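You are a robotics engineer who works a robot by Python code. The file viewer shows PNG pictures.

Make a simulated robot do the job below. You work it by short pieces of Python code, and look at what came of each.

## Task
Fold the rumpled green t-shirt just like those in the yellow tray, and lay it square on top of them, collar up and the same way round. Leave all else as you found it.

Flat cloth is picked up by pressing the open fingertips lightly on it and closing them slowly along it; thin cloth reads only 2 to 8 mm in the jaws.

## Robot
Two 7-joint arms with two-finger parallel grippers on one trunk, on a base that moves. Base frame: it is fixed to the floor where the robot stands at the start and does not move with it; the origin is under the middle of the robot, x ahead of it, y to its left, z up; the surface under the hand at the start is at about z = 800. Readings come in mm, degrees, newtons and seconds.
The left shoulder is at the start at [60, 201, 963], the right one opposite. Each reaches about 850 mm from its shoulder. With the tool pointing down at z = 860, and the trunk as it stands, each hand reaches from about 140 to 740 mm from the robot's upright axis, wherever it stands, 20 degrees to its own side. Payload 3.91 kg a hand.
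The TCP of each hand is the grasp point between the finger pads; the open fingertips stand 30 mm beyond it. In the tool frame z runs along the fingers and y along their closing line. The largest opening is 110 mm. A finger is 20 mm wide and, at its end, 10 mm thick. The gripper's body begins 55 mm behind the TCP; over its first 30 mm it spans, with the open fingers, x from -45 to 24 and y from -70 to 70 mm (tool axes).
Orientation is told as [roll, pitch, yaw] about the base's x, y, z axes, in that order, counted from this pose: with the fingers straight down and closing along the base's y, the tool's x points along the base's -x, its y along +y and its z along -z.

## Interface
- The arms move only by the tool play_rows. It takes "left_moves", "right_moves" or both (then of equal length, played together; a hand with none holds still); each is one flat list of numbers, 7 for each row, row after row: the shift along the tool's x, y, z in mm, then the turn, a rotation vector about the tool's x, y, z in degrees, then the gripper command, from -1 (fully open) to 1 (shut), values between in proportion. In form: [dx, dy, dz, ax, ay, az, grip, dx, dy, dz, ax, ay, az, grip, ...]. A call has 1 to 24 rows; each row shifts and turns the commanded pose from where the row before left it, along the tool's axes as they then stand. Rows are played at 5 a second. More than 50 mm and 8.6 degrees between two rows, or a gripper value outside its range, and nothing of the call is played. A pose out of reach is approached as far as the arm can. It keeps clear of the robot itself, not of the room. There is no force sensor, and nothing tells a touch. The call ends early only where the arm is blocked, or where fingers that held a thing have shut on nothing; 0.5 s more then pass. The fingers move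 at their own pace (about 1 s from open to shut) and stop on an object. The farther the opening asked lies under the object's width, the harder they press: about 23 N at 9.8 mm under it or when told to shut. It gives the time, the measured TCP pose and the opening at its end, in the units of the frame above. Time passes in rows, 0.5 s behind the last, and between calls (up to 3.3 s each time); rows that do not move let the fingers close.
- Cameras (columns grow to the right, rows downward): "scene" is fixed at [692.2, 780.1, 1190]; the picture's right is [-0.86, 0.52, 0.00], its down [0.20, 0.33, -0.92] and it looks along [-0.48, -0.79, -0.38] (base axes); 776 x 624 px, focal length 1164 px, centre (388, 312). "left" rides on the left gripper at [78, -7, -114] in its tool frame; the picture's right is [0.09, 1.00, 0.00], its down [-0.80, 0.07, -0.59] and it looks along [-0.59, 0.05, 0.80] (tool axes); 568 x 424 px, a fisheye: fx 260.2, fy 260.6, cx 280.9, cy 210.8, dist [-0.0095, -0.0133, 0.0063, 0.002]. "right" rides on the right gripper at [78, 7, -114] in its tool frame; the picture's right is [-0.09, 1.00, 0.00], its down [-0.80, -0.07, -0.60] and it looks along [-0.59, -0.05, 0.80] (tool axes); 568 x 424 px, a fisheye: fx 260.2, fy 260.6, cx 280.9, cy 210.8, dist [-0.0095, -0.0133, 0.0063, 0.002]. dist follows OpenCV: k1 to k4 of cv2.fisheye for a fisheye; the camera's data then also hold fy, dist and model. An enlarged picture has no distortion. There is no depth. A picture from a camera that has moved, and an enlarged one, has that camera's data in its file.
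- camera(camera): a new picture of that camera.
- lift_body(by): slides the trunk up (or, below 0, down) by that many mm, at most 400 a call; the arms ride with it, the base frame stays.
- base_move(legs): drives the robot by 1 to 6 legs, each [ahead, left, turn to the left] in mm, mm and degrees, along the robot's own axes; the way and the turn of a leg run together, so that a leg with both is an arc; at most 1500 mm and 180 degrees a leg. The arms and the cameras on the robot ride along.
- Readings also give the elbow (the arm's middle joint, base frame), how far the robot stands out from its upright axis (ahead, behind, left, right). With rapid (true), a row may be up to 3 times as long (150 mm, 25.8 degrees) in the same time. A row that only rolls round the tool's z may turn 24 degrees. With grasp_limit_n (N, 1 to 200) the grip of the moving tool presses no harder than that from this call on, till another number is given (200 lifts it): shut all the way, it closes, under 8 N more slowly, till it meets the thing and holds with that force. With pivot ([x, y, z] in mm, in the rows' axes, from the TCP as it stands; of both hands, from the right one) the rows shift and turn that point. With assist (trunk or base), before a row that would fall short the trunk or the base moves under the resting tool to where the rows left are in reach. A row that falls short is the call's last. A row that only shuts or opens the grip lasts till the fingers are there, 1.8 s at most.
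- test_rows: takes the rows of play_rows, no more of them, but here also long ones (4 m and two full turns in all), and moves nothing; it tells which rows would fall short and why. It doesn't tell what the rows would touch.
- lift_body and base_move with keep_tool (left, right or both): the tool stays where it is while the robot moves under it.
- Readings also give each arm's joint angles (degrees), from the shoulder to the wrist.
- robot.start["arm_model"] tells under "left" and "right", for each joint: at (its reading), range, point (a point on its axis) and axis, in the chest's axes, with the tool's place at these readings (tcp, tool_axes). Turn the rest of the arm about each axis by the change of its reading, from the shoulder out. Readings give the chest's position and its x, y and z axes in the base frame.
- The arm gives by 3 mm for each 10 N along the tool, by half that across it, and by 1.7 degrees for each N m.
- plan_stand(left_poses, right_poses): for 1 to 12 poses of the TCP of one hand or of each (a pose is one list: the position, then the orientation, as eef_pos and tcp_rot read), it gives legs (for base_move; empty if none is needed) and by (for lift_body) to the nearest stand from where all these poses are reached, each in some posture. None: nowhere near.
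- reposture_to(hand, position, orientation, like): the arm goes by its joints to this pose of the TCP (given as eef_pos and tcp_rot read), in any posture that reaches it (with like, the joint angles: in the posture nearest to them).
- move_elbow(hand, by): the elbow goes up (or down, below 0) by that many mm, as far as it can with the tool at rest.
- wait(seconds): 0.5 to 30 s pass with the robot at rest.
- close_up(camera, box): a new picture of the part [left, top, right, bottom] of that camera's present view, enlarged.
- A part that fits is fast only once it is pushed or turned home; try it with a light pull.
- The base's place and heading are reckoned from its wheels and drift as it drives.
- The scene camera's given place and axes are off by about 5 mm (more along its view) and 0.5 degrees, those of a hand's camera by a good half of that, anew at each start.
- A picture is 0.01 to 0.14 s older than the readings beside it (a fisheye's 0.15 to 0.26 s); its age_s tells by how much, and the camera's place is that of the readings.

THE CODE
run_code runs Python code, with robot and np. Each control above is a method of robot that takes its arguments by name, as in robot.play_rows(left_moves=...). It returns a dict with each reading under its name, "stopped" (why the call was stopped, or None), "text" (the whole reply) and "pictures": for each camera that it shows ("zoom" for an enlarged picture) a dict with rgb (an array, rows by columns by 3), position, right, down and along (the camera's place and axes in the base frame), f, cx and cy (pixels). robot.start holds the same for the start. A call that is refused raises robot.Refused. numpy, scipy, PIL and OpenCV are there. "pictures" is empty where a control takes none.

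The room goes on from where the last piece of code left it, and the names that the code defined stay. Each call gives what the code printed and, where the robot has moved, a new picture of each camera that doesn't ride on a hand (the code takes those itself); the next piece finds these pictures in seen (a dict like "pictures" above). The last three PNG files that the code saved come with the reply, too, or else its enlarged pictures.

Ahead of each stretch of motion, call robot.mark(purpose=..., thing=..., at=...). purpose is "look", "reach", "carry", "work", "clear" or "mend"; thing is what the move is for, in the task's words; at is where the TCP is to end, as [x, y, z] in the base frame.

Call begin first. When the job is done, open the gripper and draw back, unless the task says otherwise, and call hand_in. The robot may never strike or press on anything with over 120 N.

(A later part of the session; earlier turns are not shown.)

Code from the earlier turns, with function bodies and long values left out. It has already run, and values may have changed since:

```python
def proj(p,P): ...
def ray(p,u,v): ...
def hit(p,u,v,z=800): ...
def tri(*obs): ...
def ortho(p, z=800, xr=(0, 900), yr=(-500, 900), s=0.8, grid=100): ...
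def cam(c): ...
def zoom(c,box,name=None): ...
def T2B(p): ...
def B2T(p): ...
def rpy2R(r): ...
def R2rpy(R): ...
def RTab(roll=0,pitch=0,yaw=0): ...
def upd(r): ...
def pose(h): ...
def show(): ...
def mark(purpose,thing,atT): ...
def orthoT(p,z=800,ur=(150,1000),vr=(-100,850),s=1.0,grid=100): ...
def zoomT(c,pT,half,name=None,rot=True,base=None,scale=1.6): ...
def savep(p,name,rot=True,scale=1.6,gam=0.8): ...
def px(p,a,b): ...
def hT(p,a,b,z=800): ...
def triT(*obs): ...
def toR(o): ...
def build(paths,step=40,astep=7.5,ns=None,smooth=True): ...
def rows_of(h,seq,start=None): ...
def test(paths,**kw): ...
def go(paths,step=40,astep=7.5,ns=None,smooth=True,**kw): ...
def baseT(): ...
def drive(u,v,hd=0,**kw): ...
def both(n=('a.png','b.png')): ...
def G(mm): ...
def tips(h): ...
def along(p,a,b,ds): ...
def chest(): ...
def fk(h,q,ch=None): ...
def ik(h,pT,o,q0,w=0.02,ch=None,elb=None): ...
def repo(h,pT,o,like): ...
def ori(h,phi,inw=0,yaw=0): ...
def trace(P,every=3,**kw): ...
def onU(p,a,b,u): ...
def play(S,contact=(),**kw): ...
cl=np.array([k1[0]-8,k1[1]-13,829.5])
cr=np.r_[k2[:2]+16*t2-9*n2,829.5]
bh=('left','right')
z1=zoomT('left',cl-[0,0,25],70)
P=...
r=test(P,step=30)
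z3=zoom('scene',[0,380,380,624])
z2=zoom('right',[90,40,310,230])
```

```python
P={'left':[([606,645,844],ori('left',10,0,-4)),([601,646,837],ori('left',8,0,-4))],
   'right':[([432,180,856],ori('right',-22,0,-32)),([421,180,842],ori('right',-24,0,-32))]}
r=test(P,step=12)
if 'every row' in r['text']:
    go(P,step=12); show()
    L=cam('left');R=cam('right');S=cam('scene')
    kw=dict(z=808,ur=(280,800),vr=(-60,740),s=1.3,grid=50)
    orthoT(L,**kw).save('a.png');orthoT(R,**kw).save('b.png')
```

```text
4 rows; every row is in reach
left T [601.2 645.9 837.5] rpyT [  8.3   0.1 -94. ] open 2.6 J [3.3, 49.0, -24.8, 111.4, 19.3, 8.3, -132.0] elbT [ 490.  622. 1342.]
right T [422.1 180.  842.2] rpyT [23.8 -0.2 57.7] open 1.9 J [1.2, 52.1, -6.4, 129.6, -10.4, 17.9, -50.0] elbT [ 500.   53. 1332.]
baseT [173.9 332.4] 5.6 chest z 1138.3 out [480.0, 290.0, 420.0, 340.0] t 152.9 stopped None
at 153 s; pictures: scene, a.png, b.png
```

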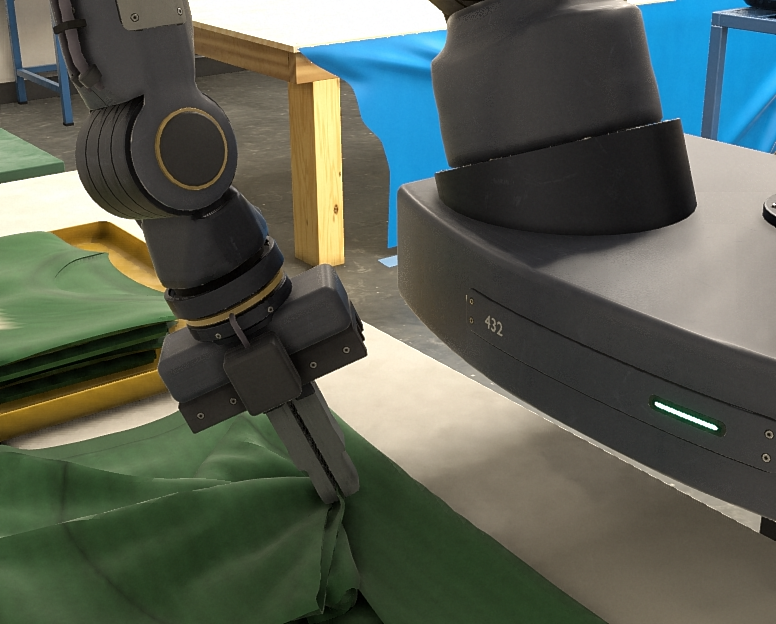

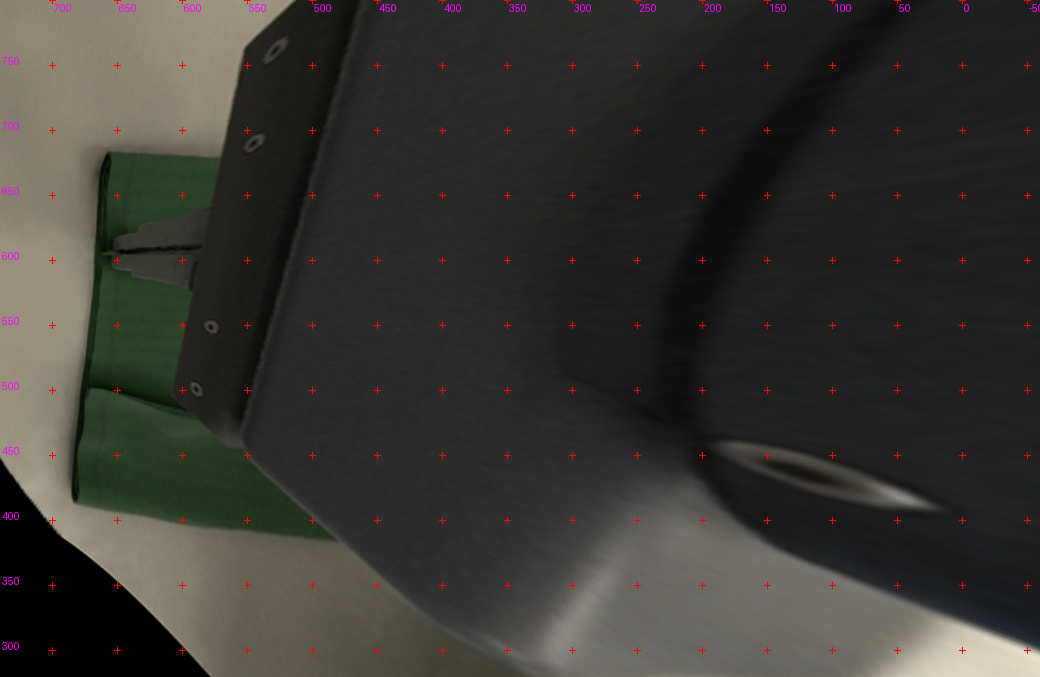

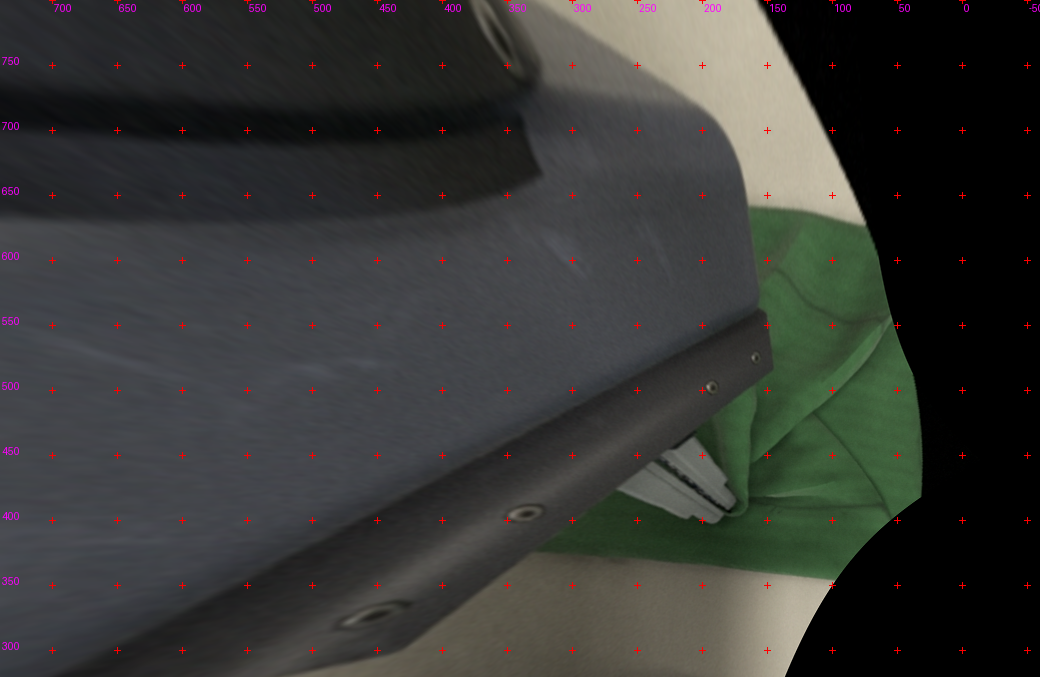

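```python
mark('clear','far side of the green t-shirt',[520,200,1080])
go({'left':[([600,646,839],None,G(20))],'right':[([420,180,845],None,G(20))]},ns=[2])
go({'left':[([598,646,885],ori('left',5,0,-4),G(26)),([640,600,1080],ori('left',0,0,20),G(34))],
    'right':[([432,180,892],ori('right',-18,0,-32),G(24)),([520,130,1080],ori('right',0,0,-20),G(34))]},step=[23,42])
drive(100,350); show()
L=cam('left');R=cam('right');S=cam('scene')
kw=dict(z=808,ur=(300,760),vr=(-60,720),s=1.4,grid=50)
orthoT(L,**kw).save('a.png');orthoT(R,**kw).save('b.png')
```

```text
left T [ 568.7  619.4 1079.2] rpyT [ -0.1  -0.1 -69.7] open 34.7 J [-40.4, 35.6, -61.5, 96.0, 13.4, 60.3, -90.4] elbT [ 311.  525. 1440.]
right T [ 450.8  148.6 1078.9] rpyT [ 0.  -0.1 70.3] open 33.8 J [-24.0, 8.2, -15.1, 121.1, -21.5, 55.8, -48.3] elbT [ 207.   52. 1459.]
baseT [100.6 347.8] 6.4 chest z 1138.3 out [530.0, 290.0, 370.0, 360.0] t 157.7 stopped None
at 158 s; pictures: scene, a.png, b.png
```

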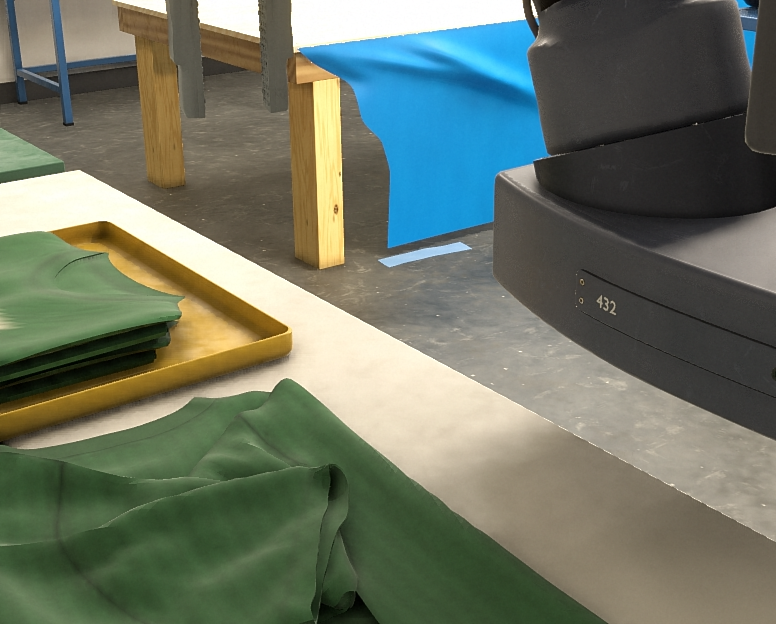

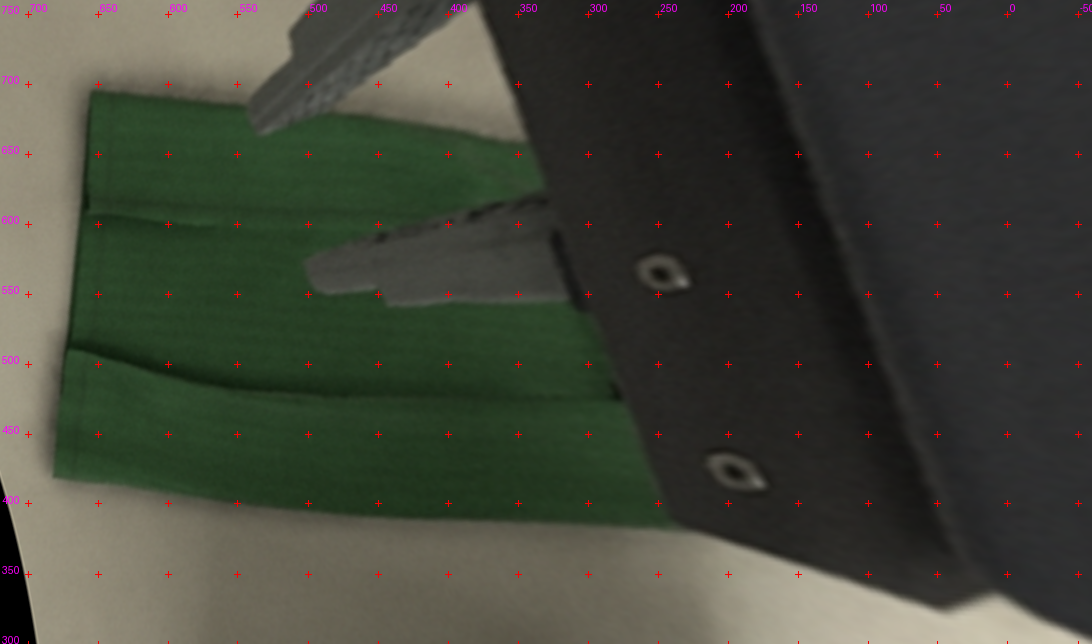

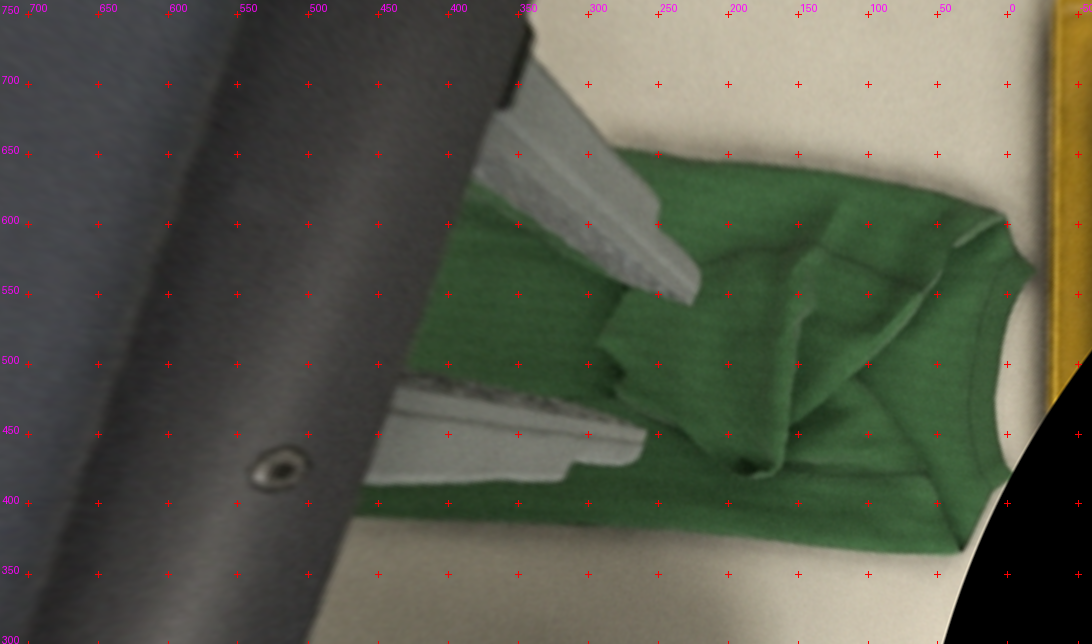

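```python
z2=zoomT('right',[520,100,808],100); savep(z2,'a.png',True,1.7,0.6)
z3=zoom('scene',[0,370,380,624]); savep(z3,'b.png',False,1.4,0.55)
z1=zoomT('left',[555,640,805],100); savep(z1,'c.png',True,1.6,0.6)
```

```text
at 158 s; pictures: a.png, b.png, c.png
```

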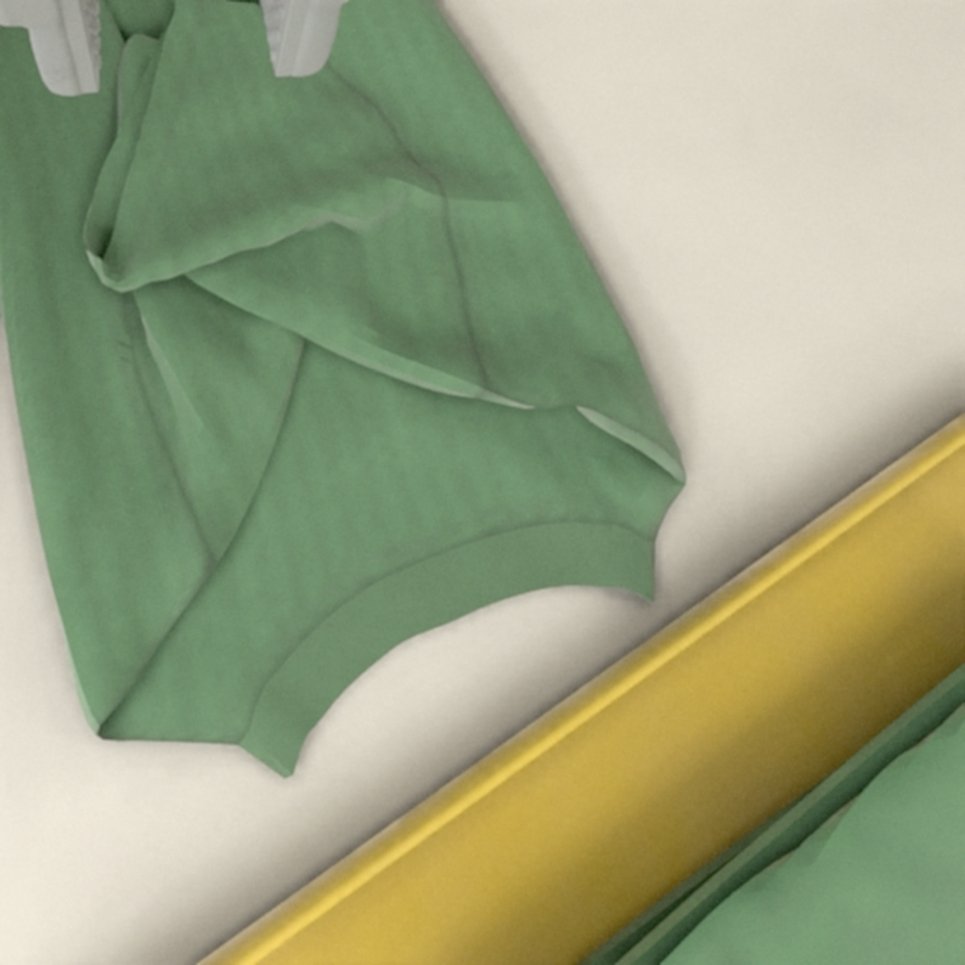

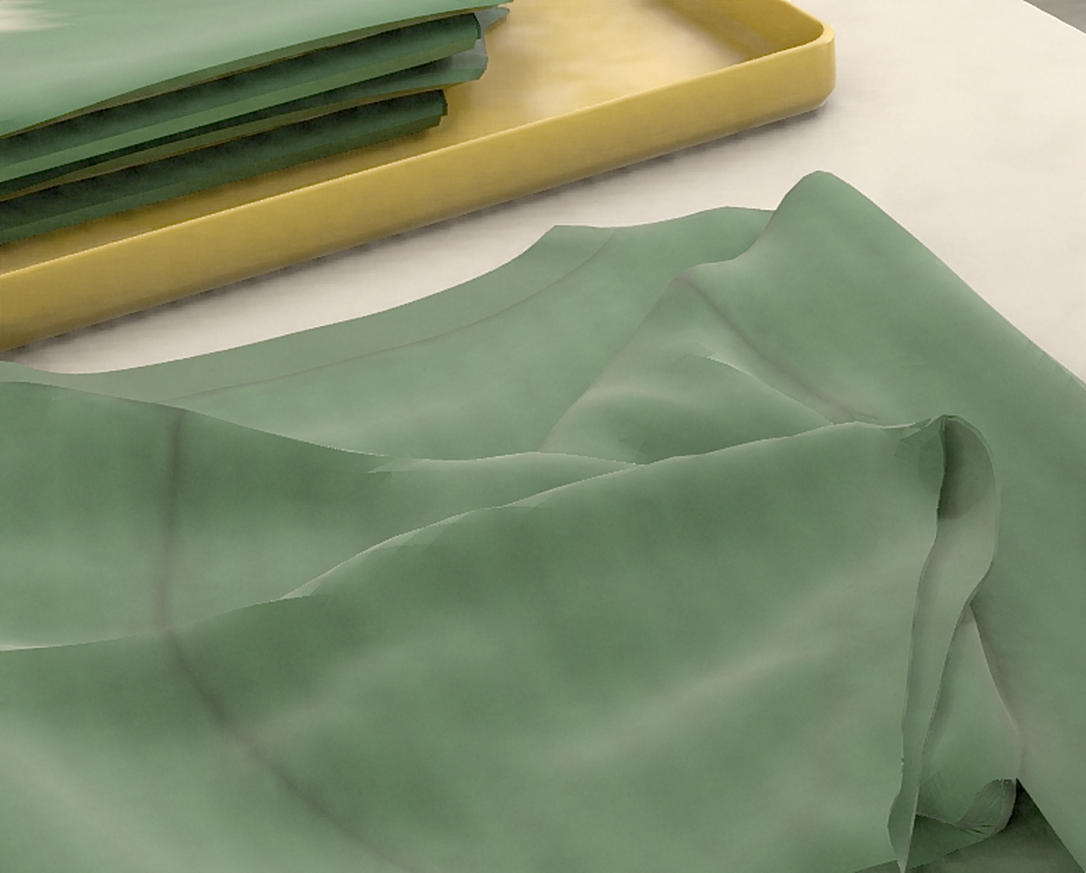

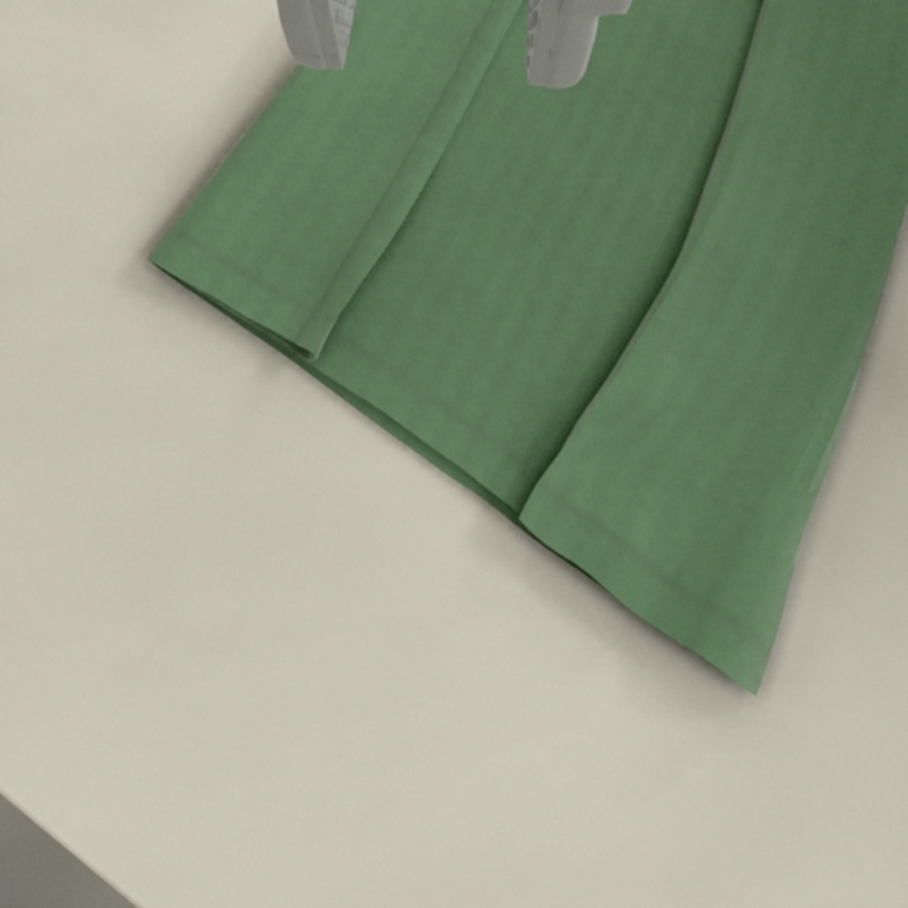

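```python
hn=hT(z1,757,694,804); hf=hT(z1,149,259,804); print(hn,hf,hT(z1,520,519,806),hT(z1,316,358,806))
print('sh',hT(z2,102,737,805),hT(z2,684,483,806),'collar',hT(z2,291,777,802),hT(z2,654,602,802))
P={'left':[([640,640,1010],[-5,0,-35]),([652,652,895],[-10,0,-5.6],G(36))],
   'right':[([455,480,1030],[-5,0,25]),([462,670,895],[-10,0,-5.6],G(36))]}
trace(P); r=test(P)
```

```text
[418.3 681.9 804. ] [697.7 654.3 804. ] [511.1 671.4 806. ] [609.1 657.  806. ]
sh [366.5  32.2 805. ] [605.7   1.7 806. ] collar [421.5  -4.5 802. ] [569.1 -22.  802. ]
left
   [ 596.  626. 1059.] [-34  42 -60  90  20  62 -83] 0.0 [ 353.  516. 1416.]
   [ 623.  633. 1038.] [-28  48 -59  83  25  65 -75] 0.0 [ 387.  515. 1390.]
   [ 640.  640. 1010.] [-24  54 -58  78  30  66 -66] 0.0 [ 414.  516. 1364.]
   [647. 646. 958.] [-18  59 -56  78  38  63 -57] 0.0 [ 439.  524. 1332.]
   [652. 652. 895.] [-12  66 -54  76  46  59 -49] 0.0 [ 465.  536. 1292.]
right
   [ 452.  261. 1065.] [-39  21 -11 118 -20  52 -14] 0.0 [ 258.  108. 1461.]
   [ 453.  373. 1051.] [-52  36 -11 107 -15  53  12] 0.0 [ 288.  197. 1449.]
   [ 455.  480. 1030.] [-60  52 -12  90  -9  57  32] 0.0 [ 297.  290. 1414.]
   [458. 577. 973.] [-64  72 -13  67  -3  65  49] 0.0 [ 306.  381. 1337.]
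   [462. 670. 895.] [-62 100 -14  24   1  83  67] 0.0 [ 319.  444. 1184.]
15 rows; every row is in reach
at 158 s; pictures: scene
```

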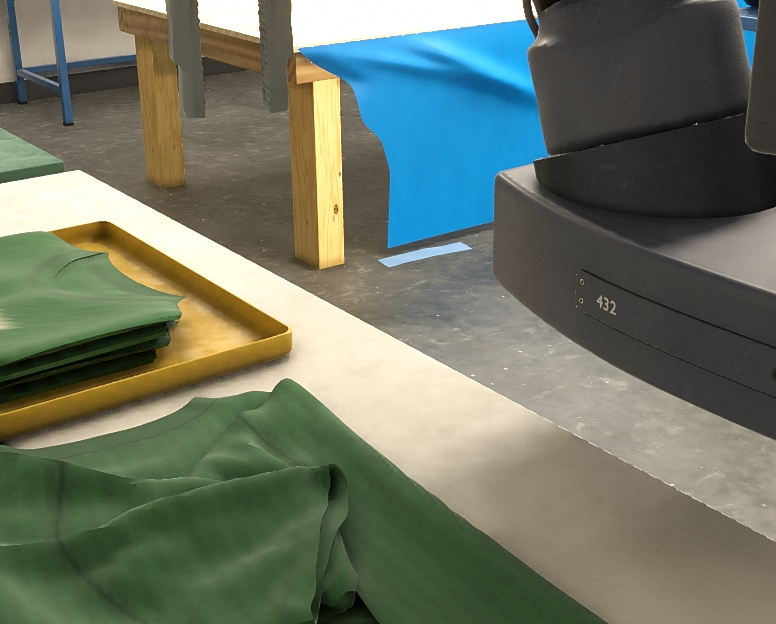

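```python
mark('reach','hem of the green t-shirt',[465,672,831])
P={'left':[([632,580,950],[-10,0,-5.6],G(36))],'right':[([450,400,1030],[-5,0,25]),([444,598,950],[-10,0,-5.6],G(36))]}
P['left']=[([610,598,1020],[-5,0,-35])]+P['left']
r=test(P)
if 'every row' in r['text']:
    go(P); drive(120,420); show()
    P={'left':[([652,652,880],[-10,0,-5.6])],'right':[([464,670,880],[-10,0,-5.6])]}
    trace(P); r=test(P)
    if 'every row' in r['text']:
        go(P,step=30); show()
        z1=zoomT('left',[650,650,805],100); savep(z1,'a.png',True,1.5,0.6)
        z2=zoomT('right',[464,670,805],100); savep(z2,'b.png',True,1.5,0.6)
```

```text
13 rows; every row is in reach
left T [651.6 651.5 950.6] rpyT [-10.1  -0.1  -6. ] open 34.7 J [-9.0, 46.9, -24.2, 86.3, 9.6, 49.2, -19.8] elbT [ 427.  665. 1368.]
right T [463.7 669.5 950.5] rpyT [-10.2  -0.1  -5.6] open 36.9 J [-65.0, 77.3, -12.8, 60.9, -1.9, 68.9, 65.8] elbT [ 321.  475. 1310.]
baseT [125.  419.7] 5.9 chest z 1138.0 out [580.0, 290.0, 340.0, 290.0] t 164.4 stopped None
left
   [652. 652. 880.] [ -4  55 -22  85  12  42 -22] 0.0 [ 461.  669. 1326.]
right
   [464. 670. 880.] [-63  85 -12  60  -2  62  66] 0.0 [ 334.  494. 1269.]
2 rows; every row is in reach
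left T [652.5 651.4 880.1] rpyT [-10.1   0.   -5.5] open 34.7 J [-4.3, 55.1, -21.5, 85.3, 11.2, 41.5, -21.9] elbT [ 459.  669. 1327.]
right T [463.4 669.3 879.9] rpyT [-10.1  -0.1  -5.7] open 36.9 J [-63.6, 84.8, -12.5, 59.9, -1.8, 62.1, 66.3] elbT [ 331.  492. 1270.]
baseT [124.9 419.7] 5.9 chest z 1138.1 out [590.0, 290.0, 340.0, 290.0] t 165.5 stopped None
at 165 s; pictures: scene, a.png, b.png
```

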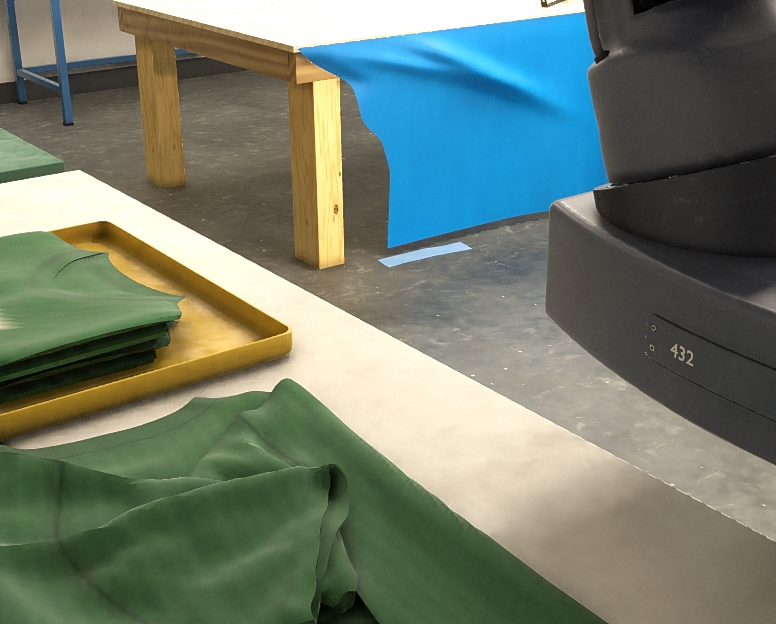

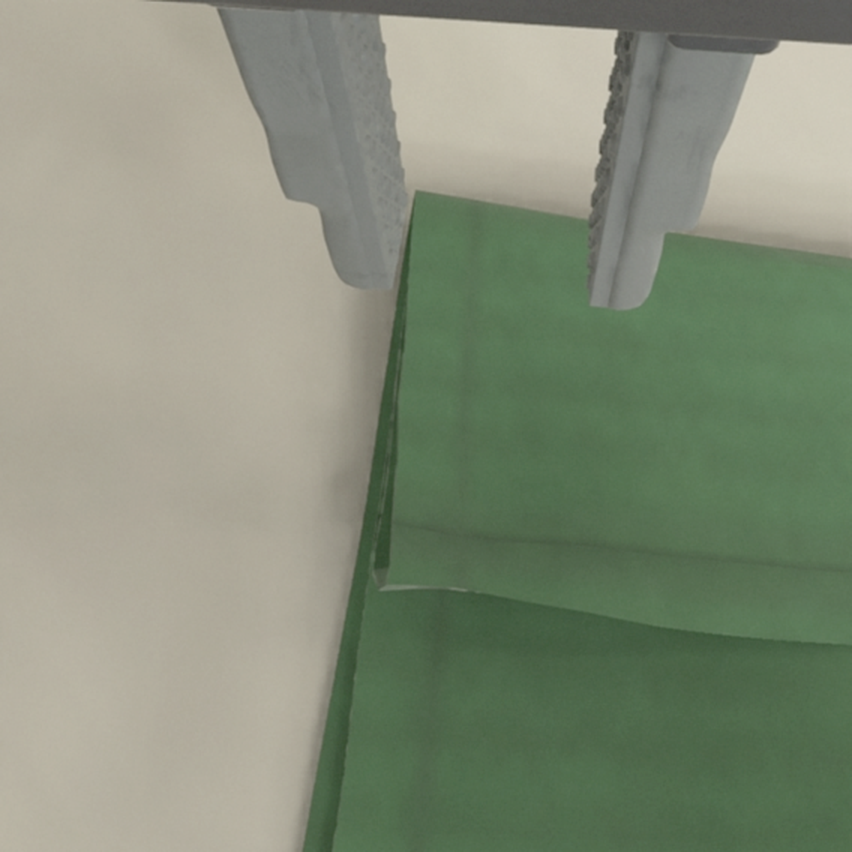

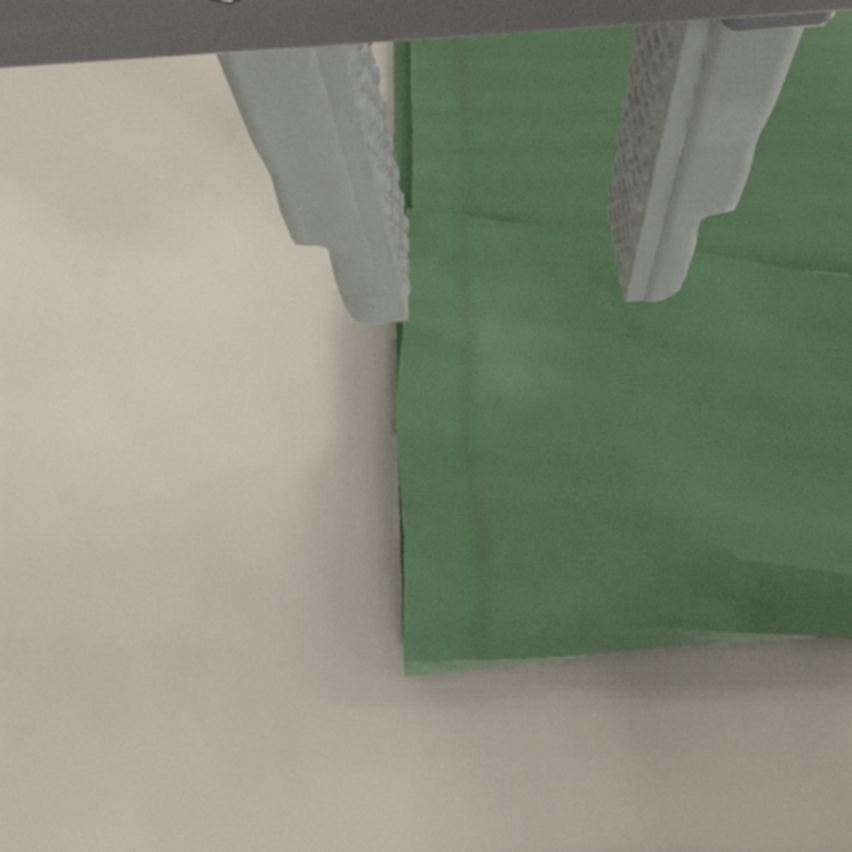

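```python
print([hT(z1,a,b,z) for a,b,z in[(416,191,806),(381,400,802),(398,400,806),(385,587,808),(303,850,801)]])
print([hT(z2,a,b,z) for a,b,z in[(405,674,808),(397,430,803),(408,210,806),(394,45,801)]])
el=hT(z1,381,400,802); er=hT(z2,397,430,803)
ax=np.array([np.sin(np.radians(5.6)),np.cos(np.radians(5.6)),0]); bx=np.array([ax[1],-ax[0],0])
fl=hT(z1,416,191,806); fr=hT(z2,405,674,808)
cl=bx*(fl@bx-46)+ax*(el@ax+5-17+5.2); cr=bx*(fr@bx+46)+ax*(er@ax+5-17+5.2); cl[2]=cr[2]=831.5; print(cl,cr)
go({'left':[(cl+[0,0,16],None,G(35)),(cl,None,None)],'right':[(cr+[0,0,16],None,G(35)),(cr,None,None)]},step=[20,8]); show()
z1=zoomT('left',cl-[0,5,28],80); savep(z1,'a.png',True,1.3,0.6)
z2=zoomT('right',cr-[0,5,28],80); savep(z2,'b.png',True,1.3,0.6)
```

```text
[array([692.6, 658.5, 806. ]), array([641.1, 663.3, 802. ]), array([639.9, 659.8, 806. ]), array([603.6, 660.3, 808. ]), array([564.9, 670.9, 801. ])]
[array([405.7, 687.1, 808. ]), array([450.5, 683.2, 803. ]), array([502.8, 675. , 806. ]), array([561.9, 671.6, 801. ])]
[646.13173358 655.9740249  831.5       ] [450.86474422 676.33162721 831.5       ]
left T [645.6 656.3 834.3] rpyT [-10.    0.   -5.5] open 34.5 J [-0.7, 60.2, -19.8, 84.7, 11.8, 36.3, -24.0] elbT [ 476.  676. 1298.]
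right T [451.  677.1 834.1] rpyT [-10.   -0.1  -5.7] open 33.5 J [-64.0, 90.9, -12.0, 57.2, -1.4, 59.0, 67.8] elbT [ 331.  506. 1238.]
baseT [124.9 419.7] 5.9 chest z 1138.4 out [580.0, 290.0, 350.0, 290.0] t 166.5 stopped None
at 167 s; pictures: scene, a.png, b.png
```

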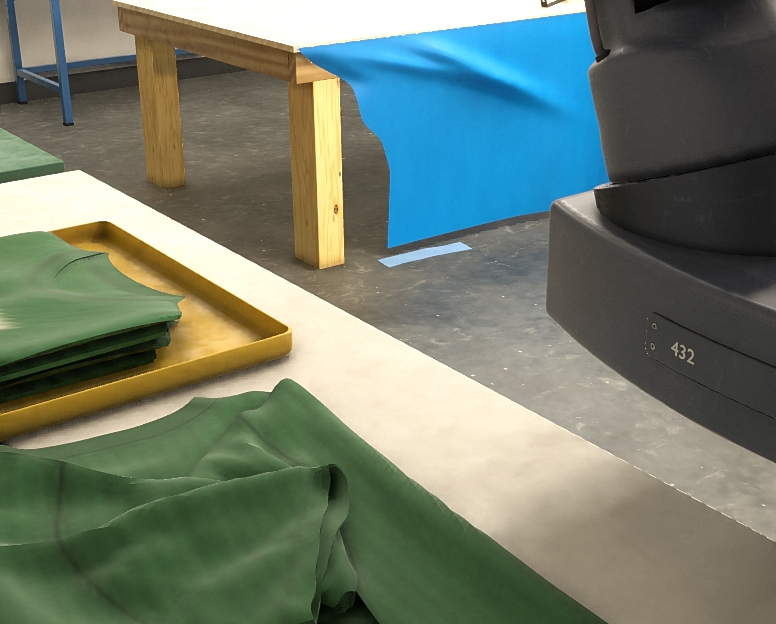

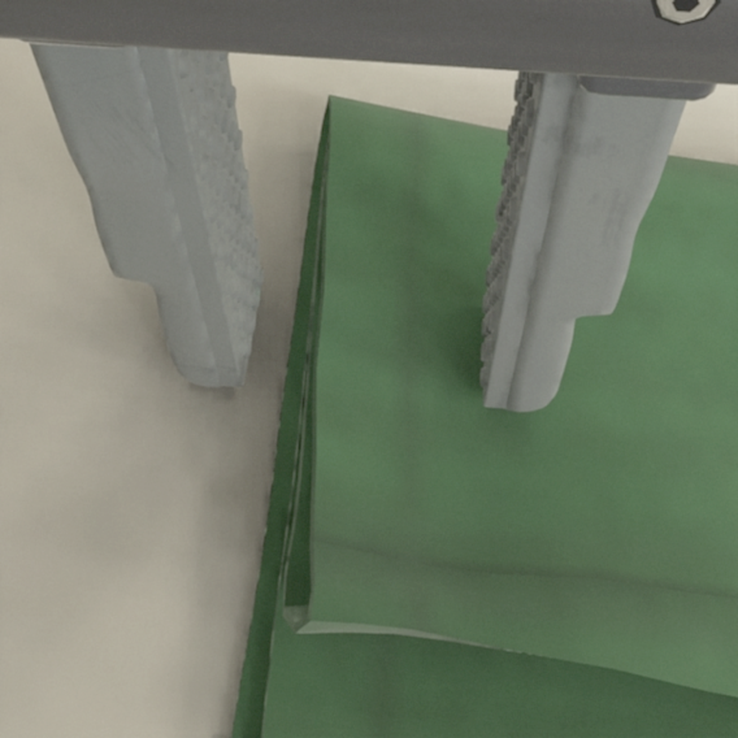

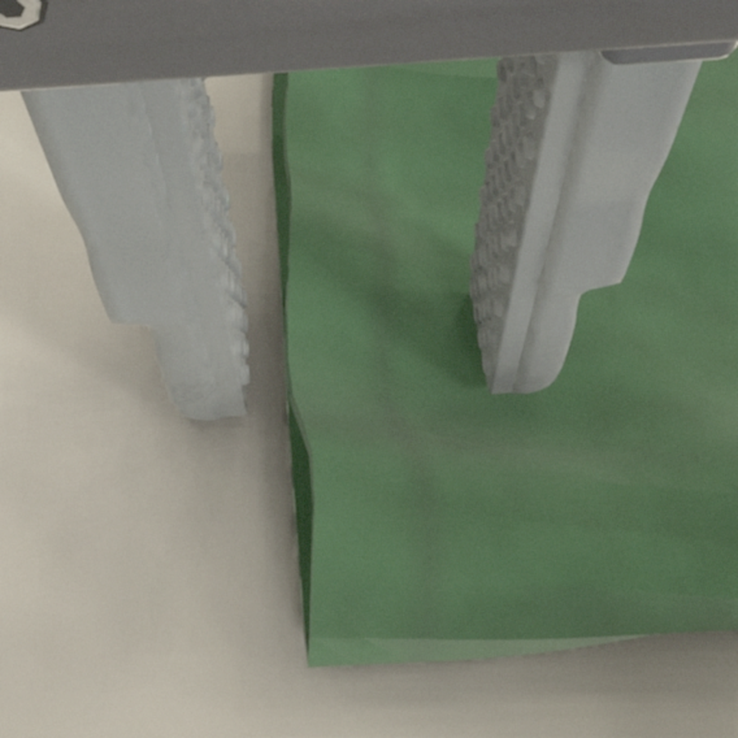

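```python
def sweep(cs,d,o0,o1=9,n=4,dz=0):
    P={}
    for h,c in cs.items():
        w=[]
        for i in range(1,n+1):
            o=o0+(o1-o0)*i/n
            w.append((c+d[h]*(o0-o)/2+[0,0,dz*i/n],None,G(o) if i<n else 1))
        w.append((w[-1][0]+[0,0,0.01],None,1))
        P[h]=w
    go(P,ns=[1]*(n+1),smooth=False,contact=tuple(cs))
    return {h:P[h][-1][0] for h in P}
E=sweep({'left':cl,'right':cr},{'left':-ax,'right':-ax},35); show()
z1=zoomT('left',E['left']-[0,5,25],80); savep(z1,'a.png',True,1.3,0.6)
z2=zoomT('right',E['right']-[0,5,25],80); savep(z2,'b.png',True,1.3,0.6)
```

```text
left T [644.8 643.1 834.5] rpyT [-9.9 -0.1 -5.4] open 4.9 J [-2.3, 60.4, -19.9, 85.5, 12.0, 35.5, -22.5] elbT [ 476.  668. 1299.]
right T [450.  664.1 834.3] rpyT [-9.8 -0.2 -5.7] open 4.2 J [-63.9, 88.9, -12.2, 61.7, -1.5, 56.2, 67.5] elbT [ 331.  502. 1248.]
baseT [124.8 419.6] 5.9 chest z 1138.2 out [580.0, 290.0, 330.0, 290.0] t 167.8 stopped None
at 168 s; pictures: scene, a.png, b.png
```

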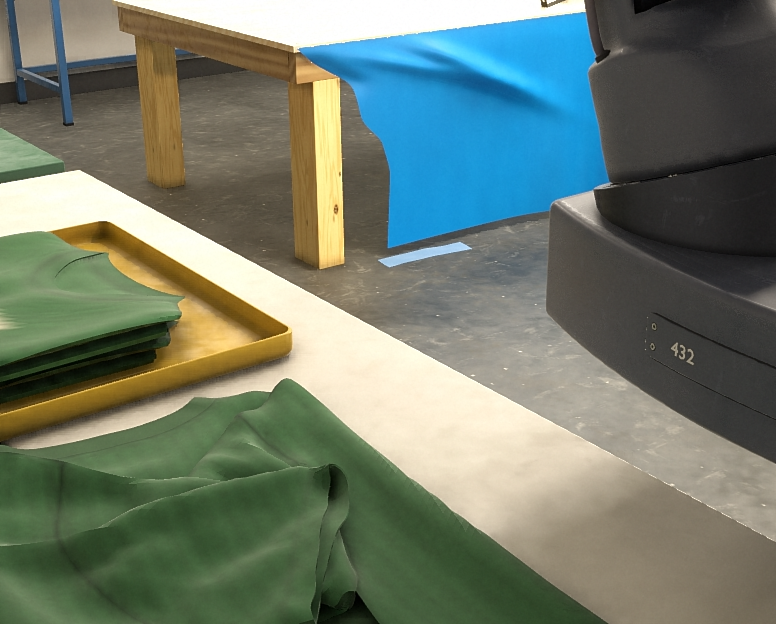

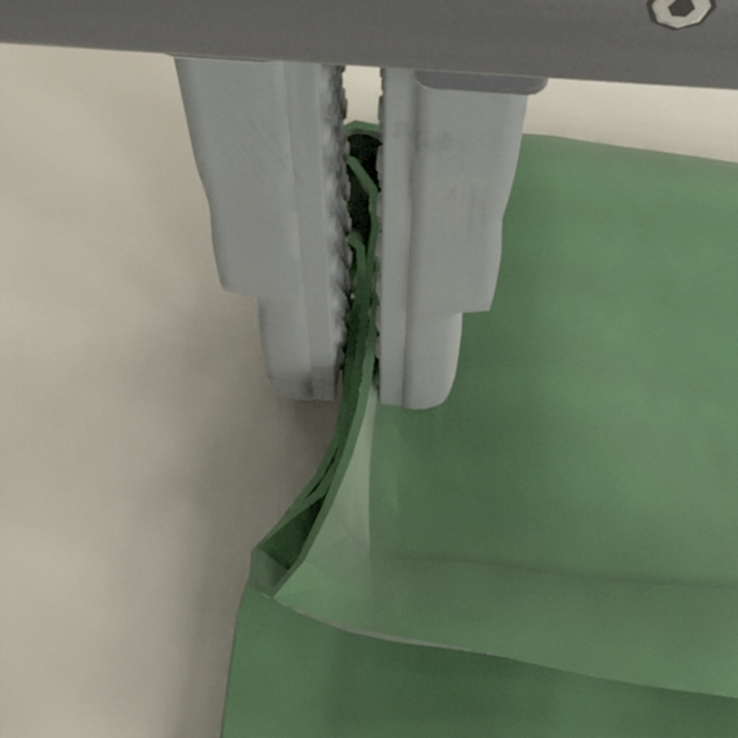

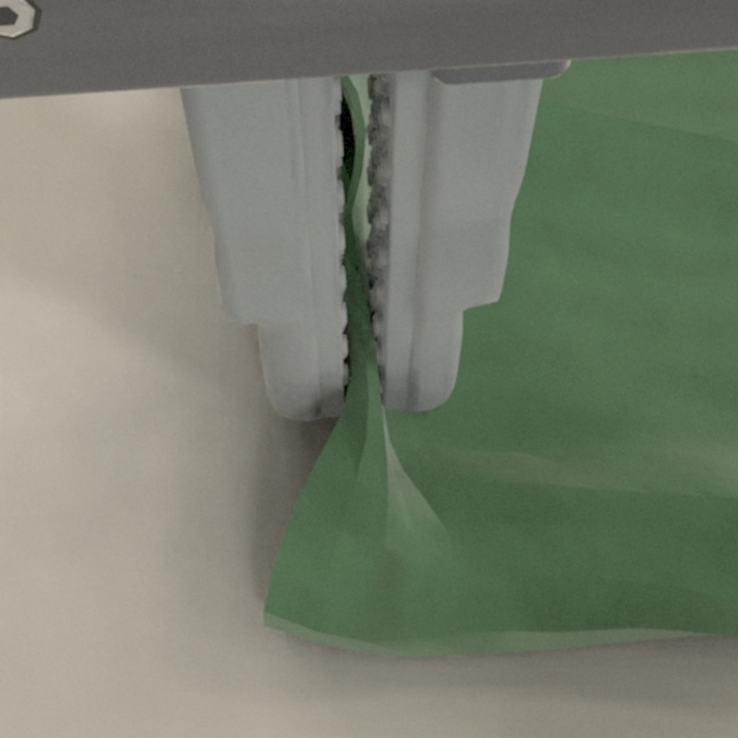

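```python
mark('work','hem half of the green t-shirt',[420,60,845])
d=-35*ax+[0,0,70]
go({h:[(E[h]+d,[-3,0,-5.6])] for h in bh},step=26,contact=bh); show()
z1=zoomT('left',E['left']+d-[10,0,35],120); savep(z1,'a.png',True,1.5,0.6)
z2=zoomT('right',E['right']+d-[0,0,35],120); savep(z2,'b.png',True,1.5,0.6)
```

```text
left T [640.6 608.7 901.5] rpyT [-2.9  0.  -5.5] open 4.1 J [-17.6, 54.5, -27.7, 90.5, 8.0, 39.0, -10.9] elbT [ 444.  611. 1351.]
right T [446.6 628.3 901.3] rpyT [-2.7  0.2 -5.7] open 4.1 J [-62.9, 72.6, -11.4, 80.9, -1.1, 46.4, 64.1] elbT [ 328.  454. 1332.]
baseT [124.9 419.7] 5.9 chest z 1137.9 out [570.0, 290.0, 290.0, 300.0] t 169.2 stopped None
at 170 s; pictures: scene, a.png, b.png
```

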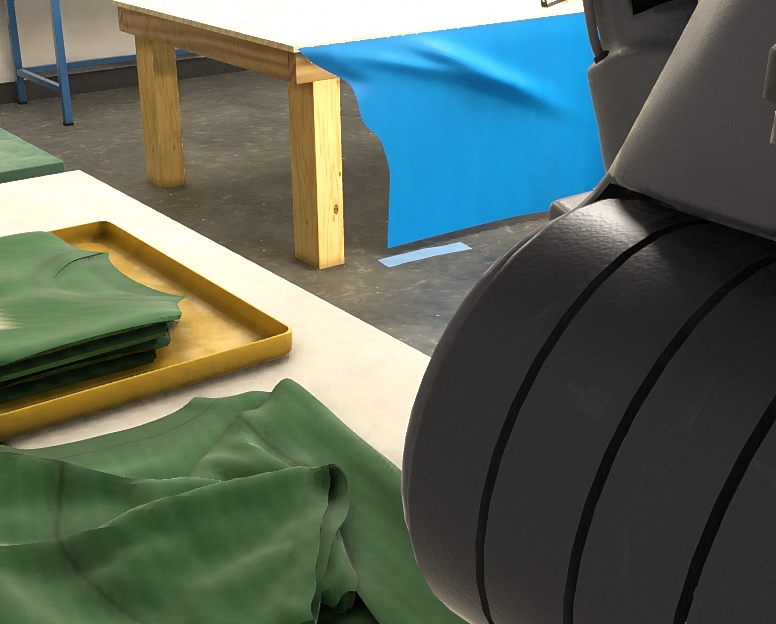

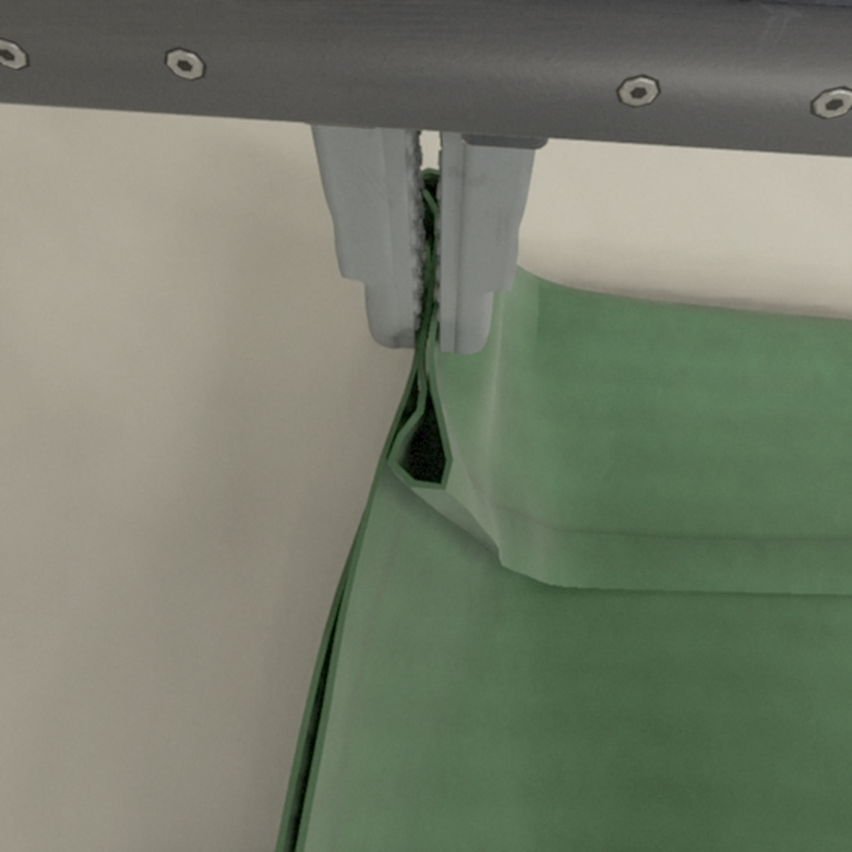

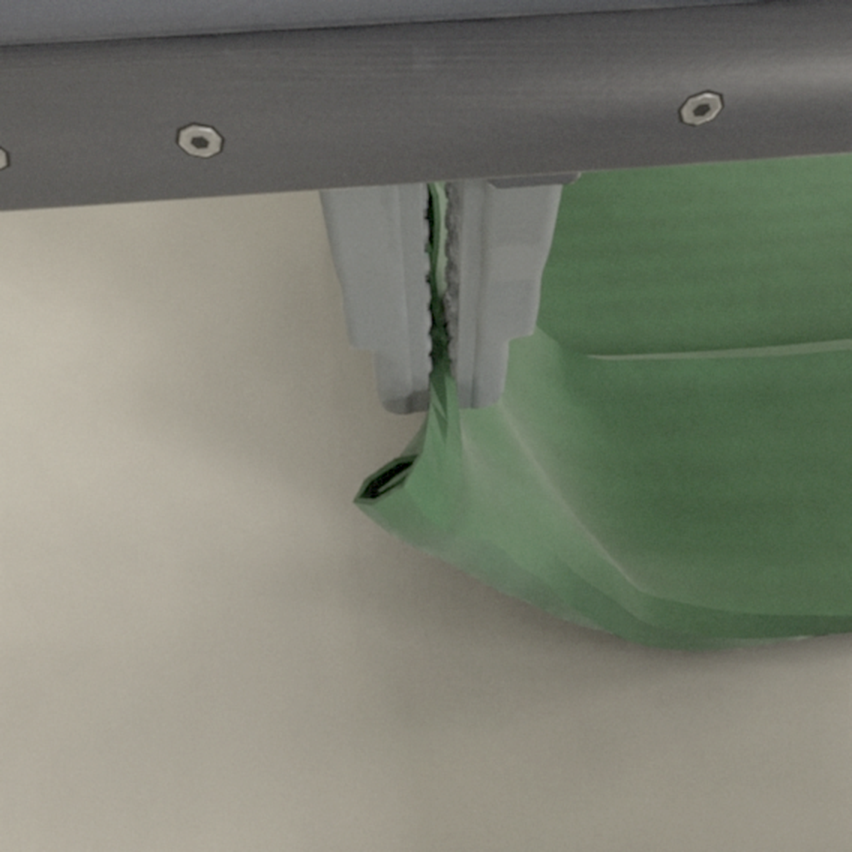

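```python
def W(D,h,roll,yaw=-5.6,pitch=0): return {k:(E[k]-D*ax+[0,0,h],[roll,pitch,yaw]) for k in bh}
ws=[W(150,190,0),W(300,270,0)]
P={k:[w[k] for w in ws] for k in bh}
r=test(P,step=32)
if 'every row' in r['text']:
    go(P,step=32); drive(60,215,keep_tool='both'); show()
    L,R=both()
```

```text
12 rows; every row is in reach
left T [ 614.   344.4 1101.1] rpyT [ 0.1  0.  -5.9] open 4.1 J [-50.6, 52.3, -32.2, 70.1, 7.5, 72.1, 18.8] elbT [ 342.  469. 1402.]
right T [ 419.6  366.4 1102.3] rpyT [-0.2  0.  -5.2] open 4.1 J [-58.5, 20.4, -19.0, 115.3, -10.5, 58.9, 51.4] elbT [ 232.  175. 1470.]
baseT [111.5 391.3] 6.0 chest z 1137.2 out [550.0, 290.0, 300.0, 300.0] t 174.7 stopped None
at 175 s; pictures: scene, a.png, b.png
```

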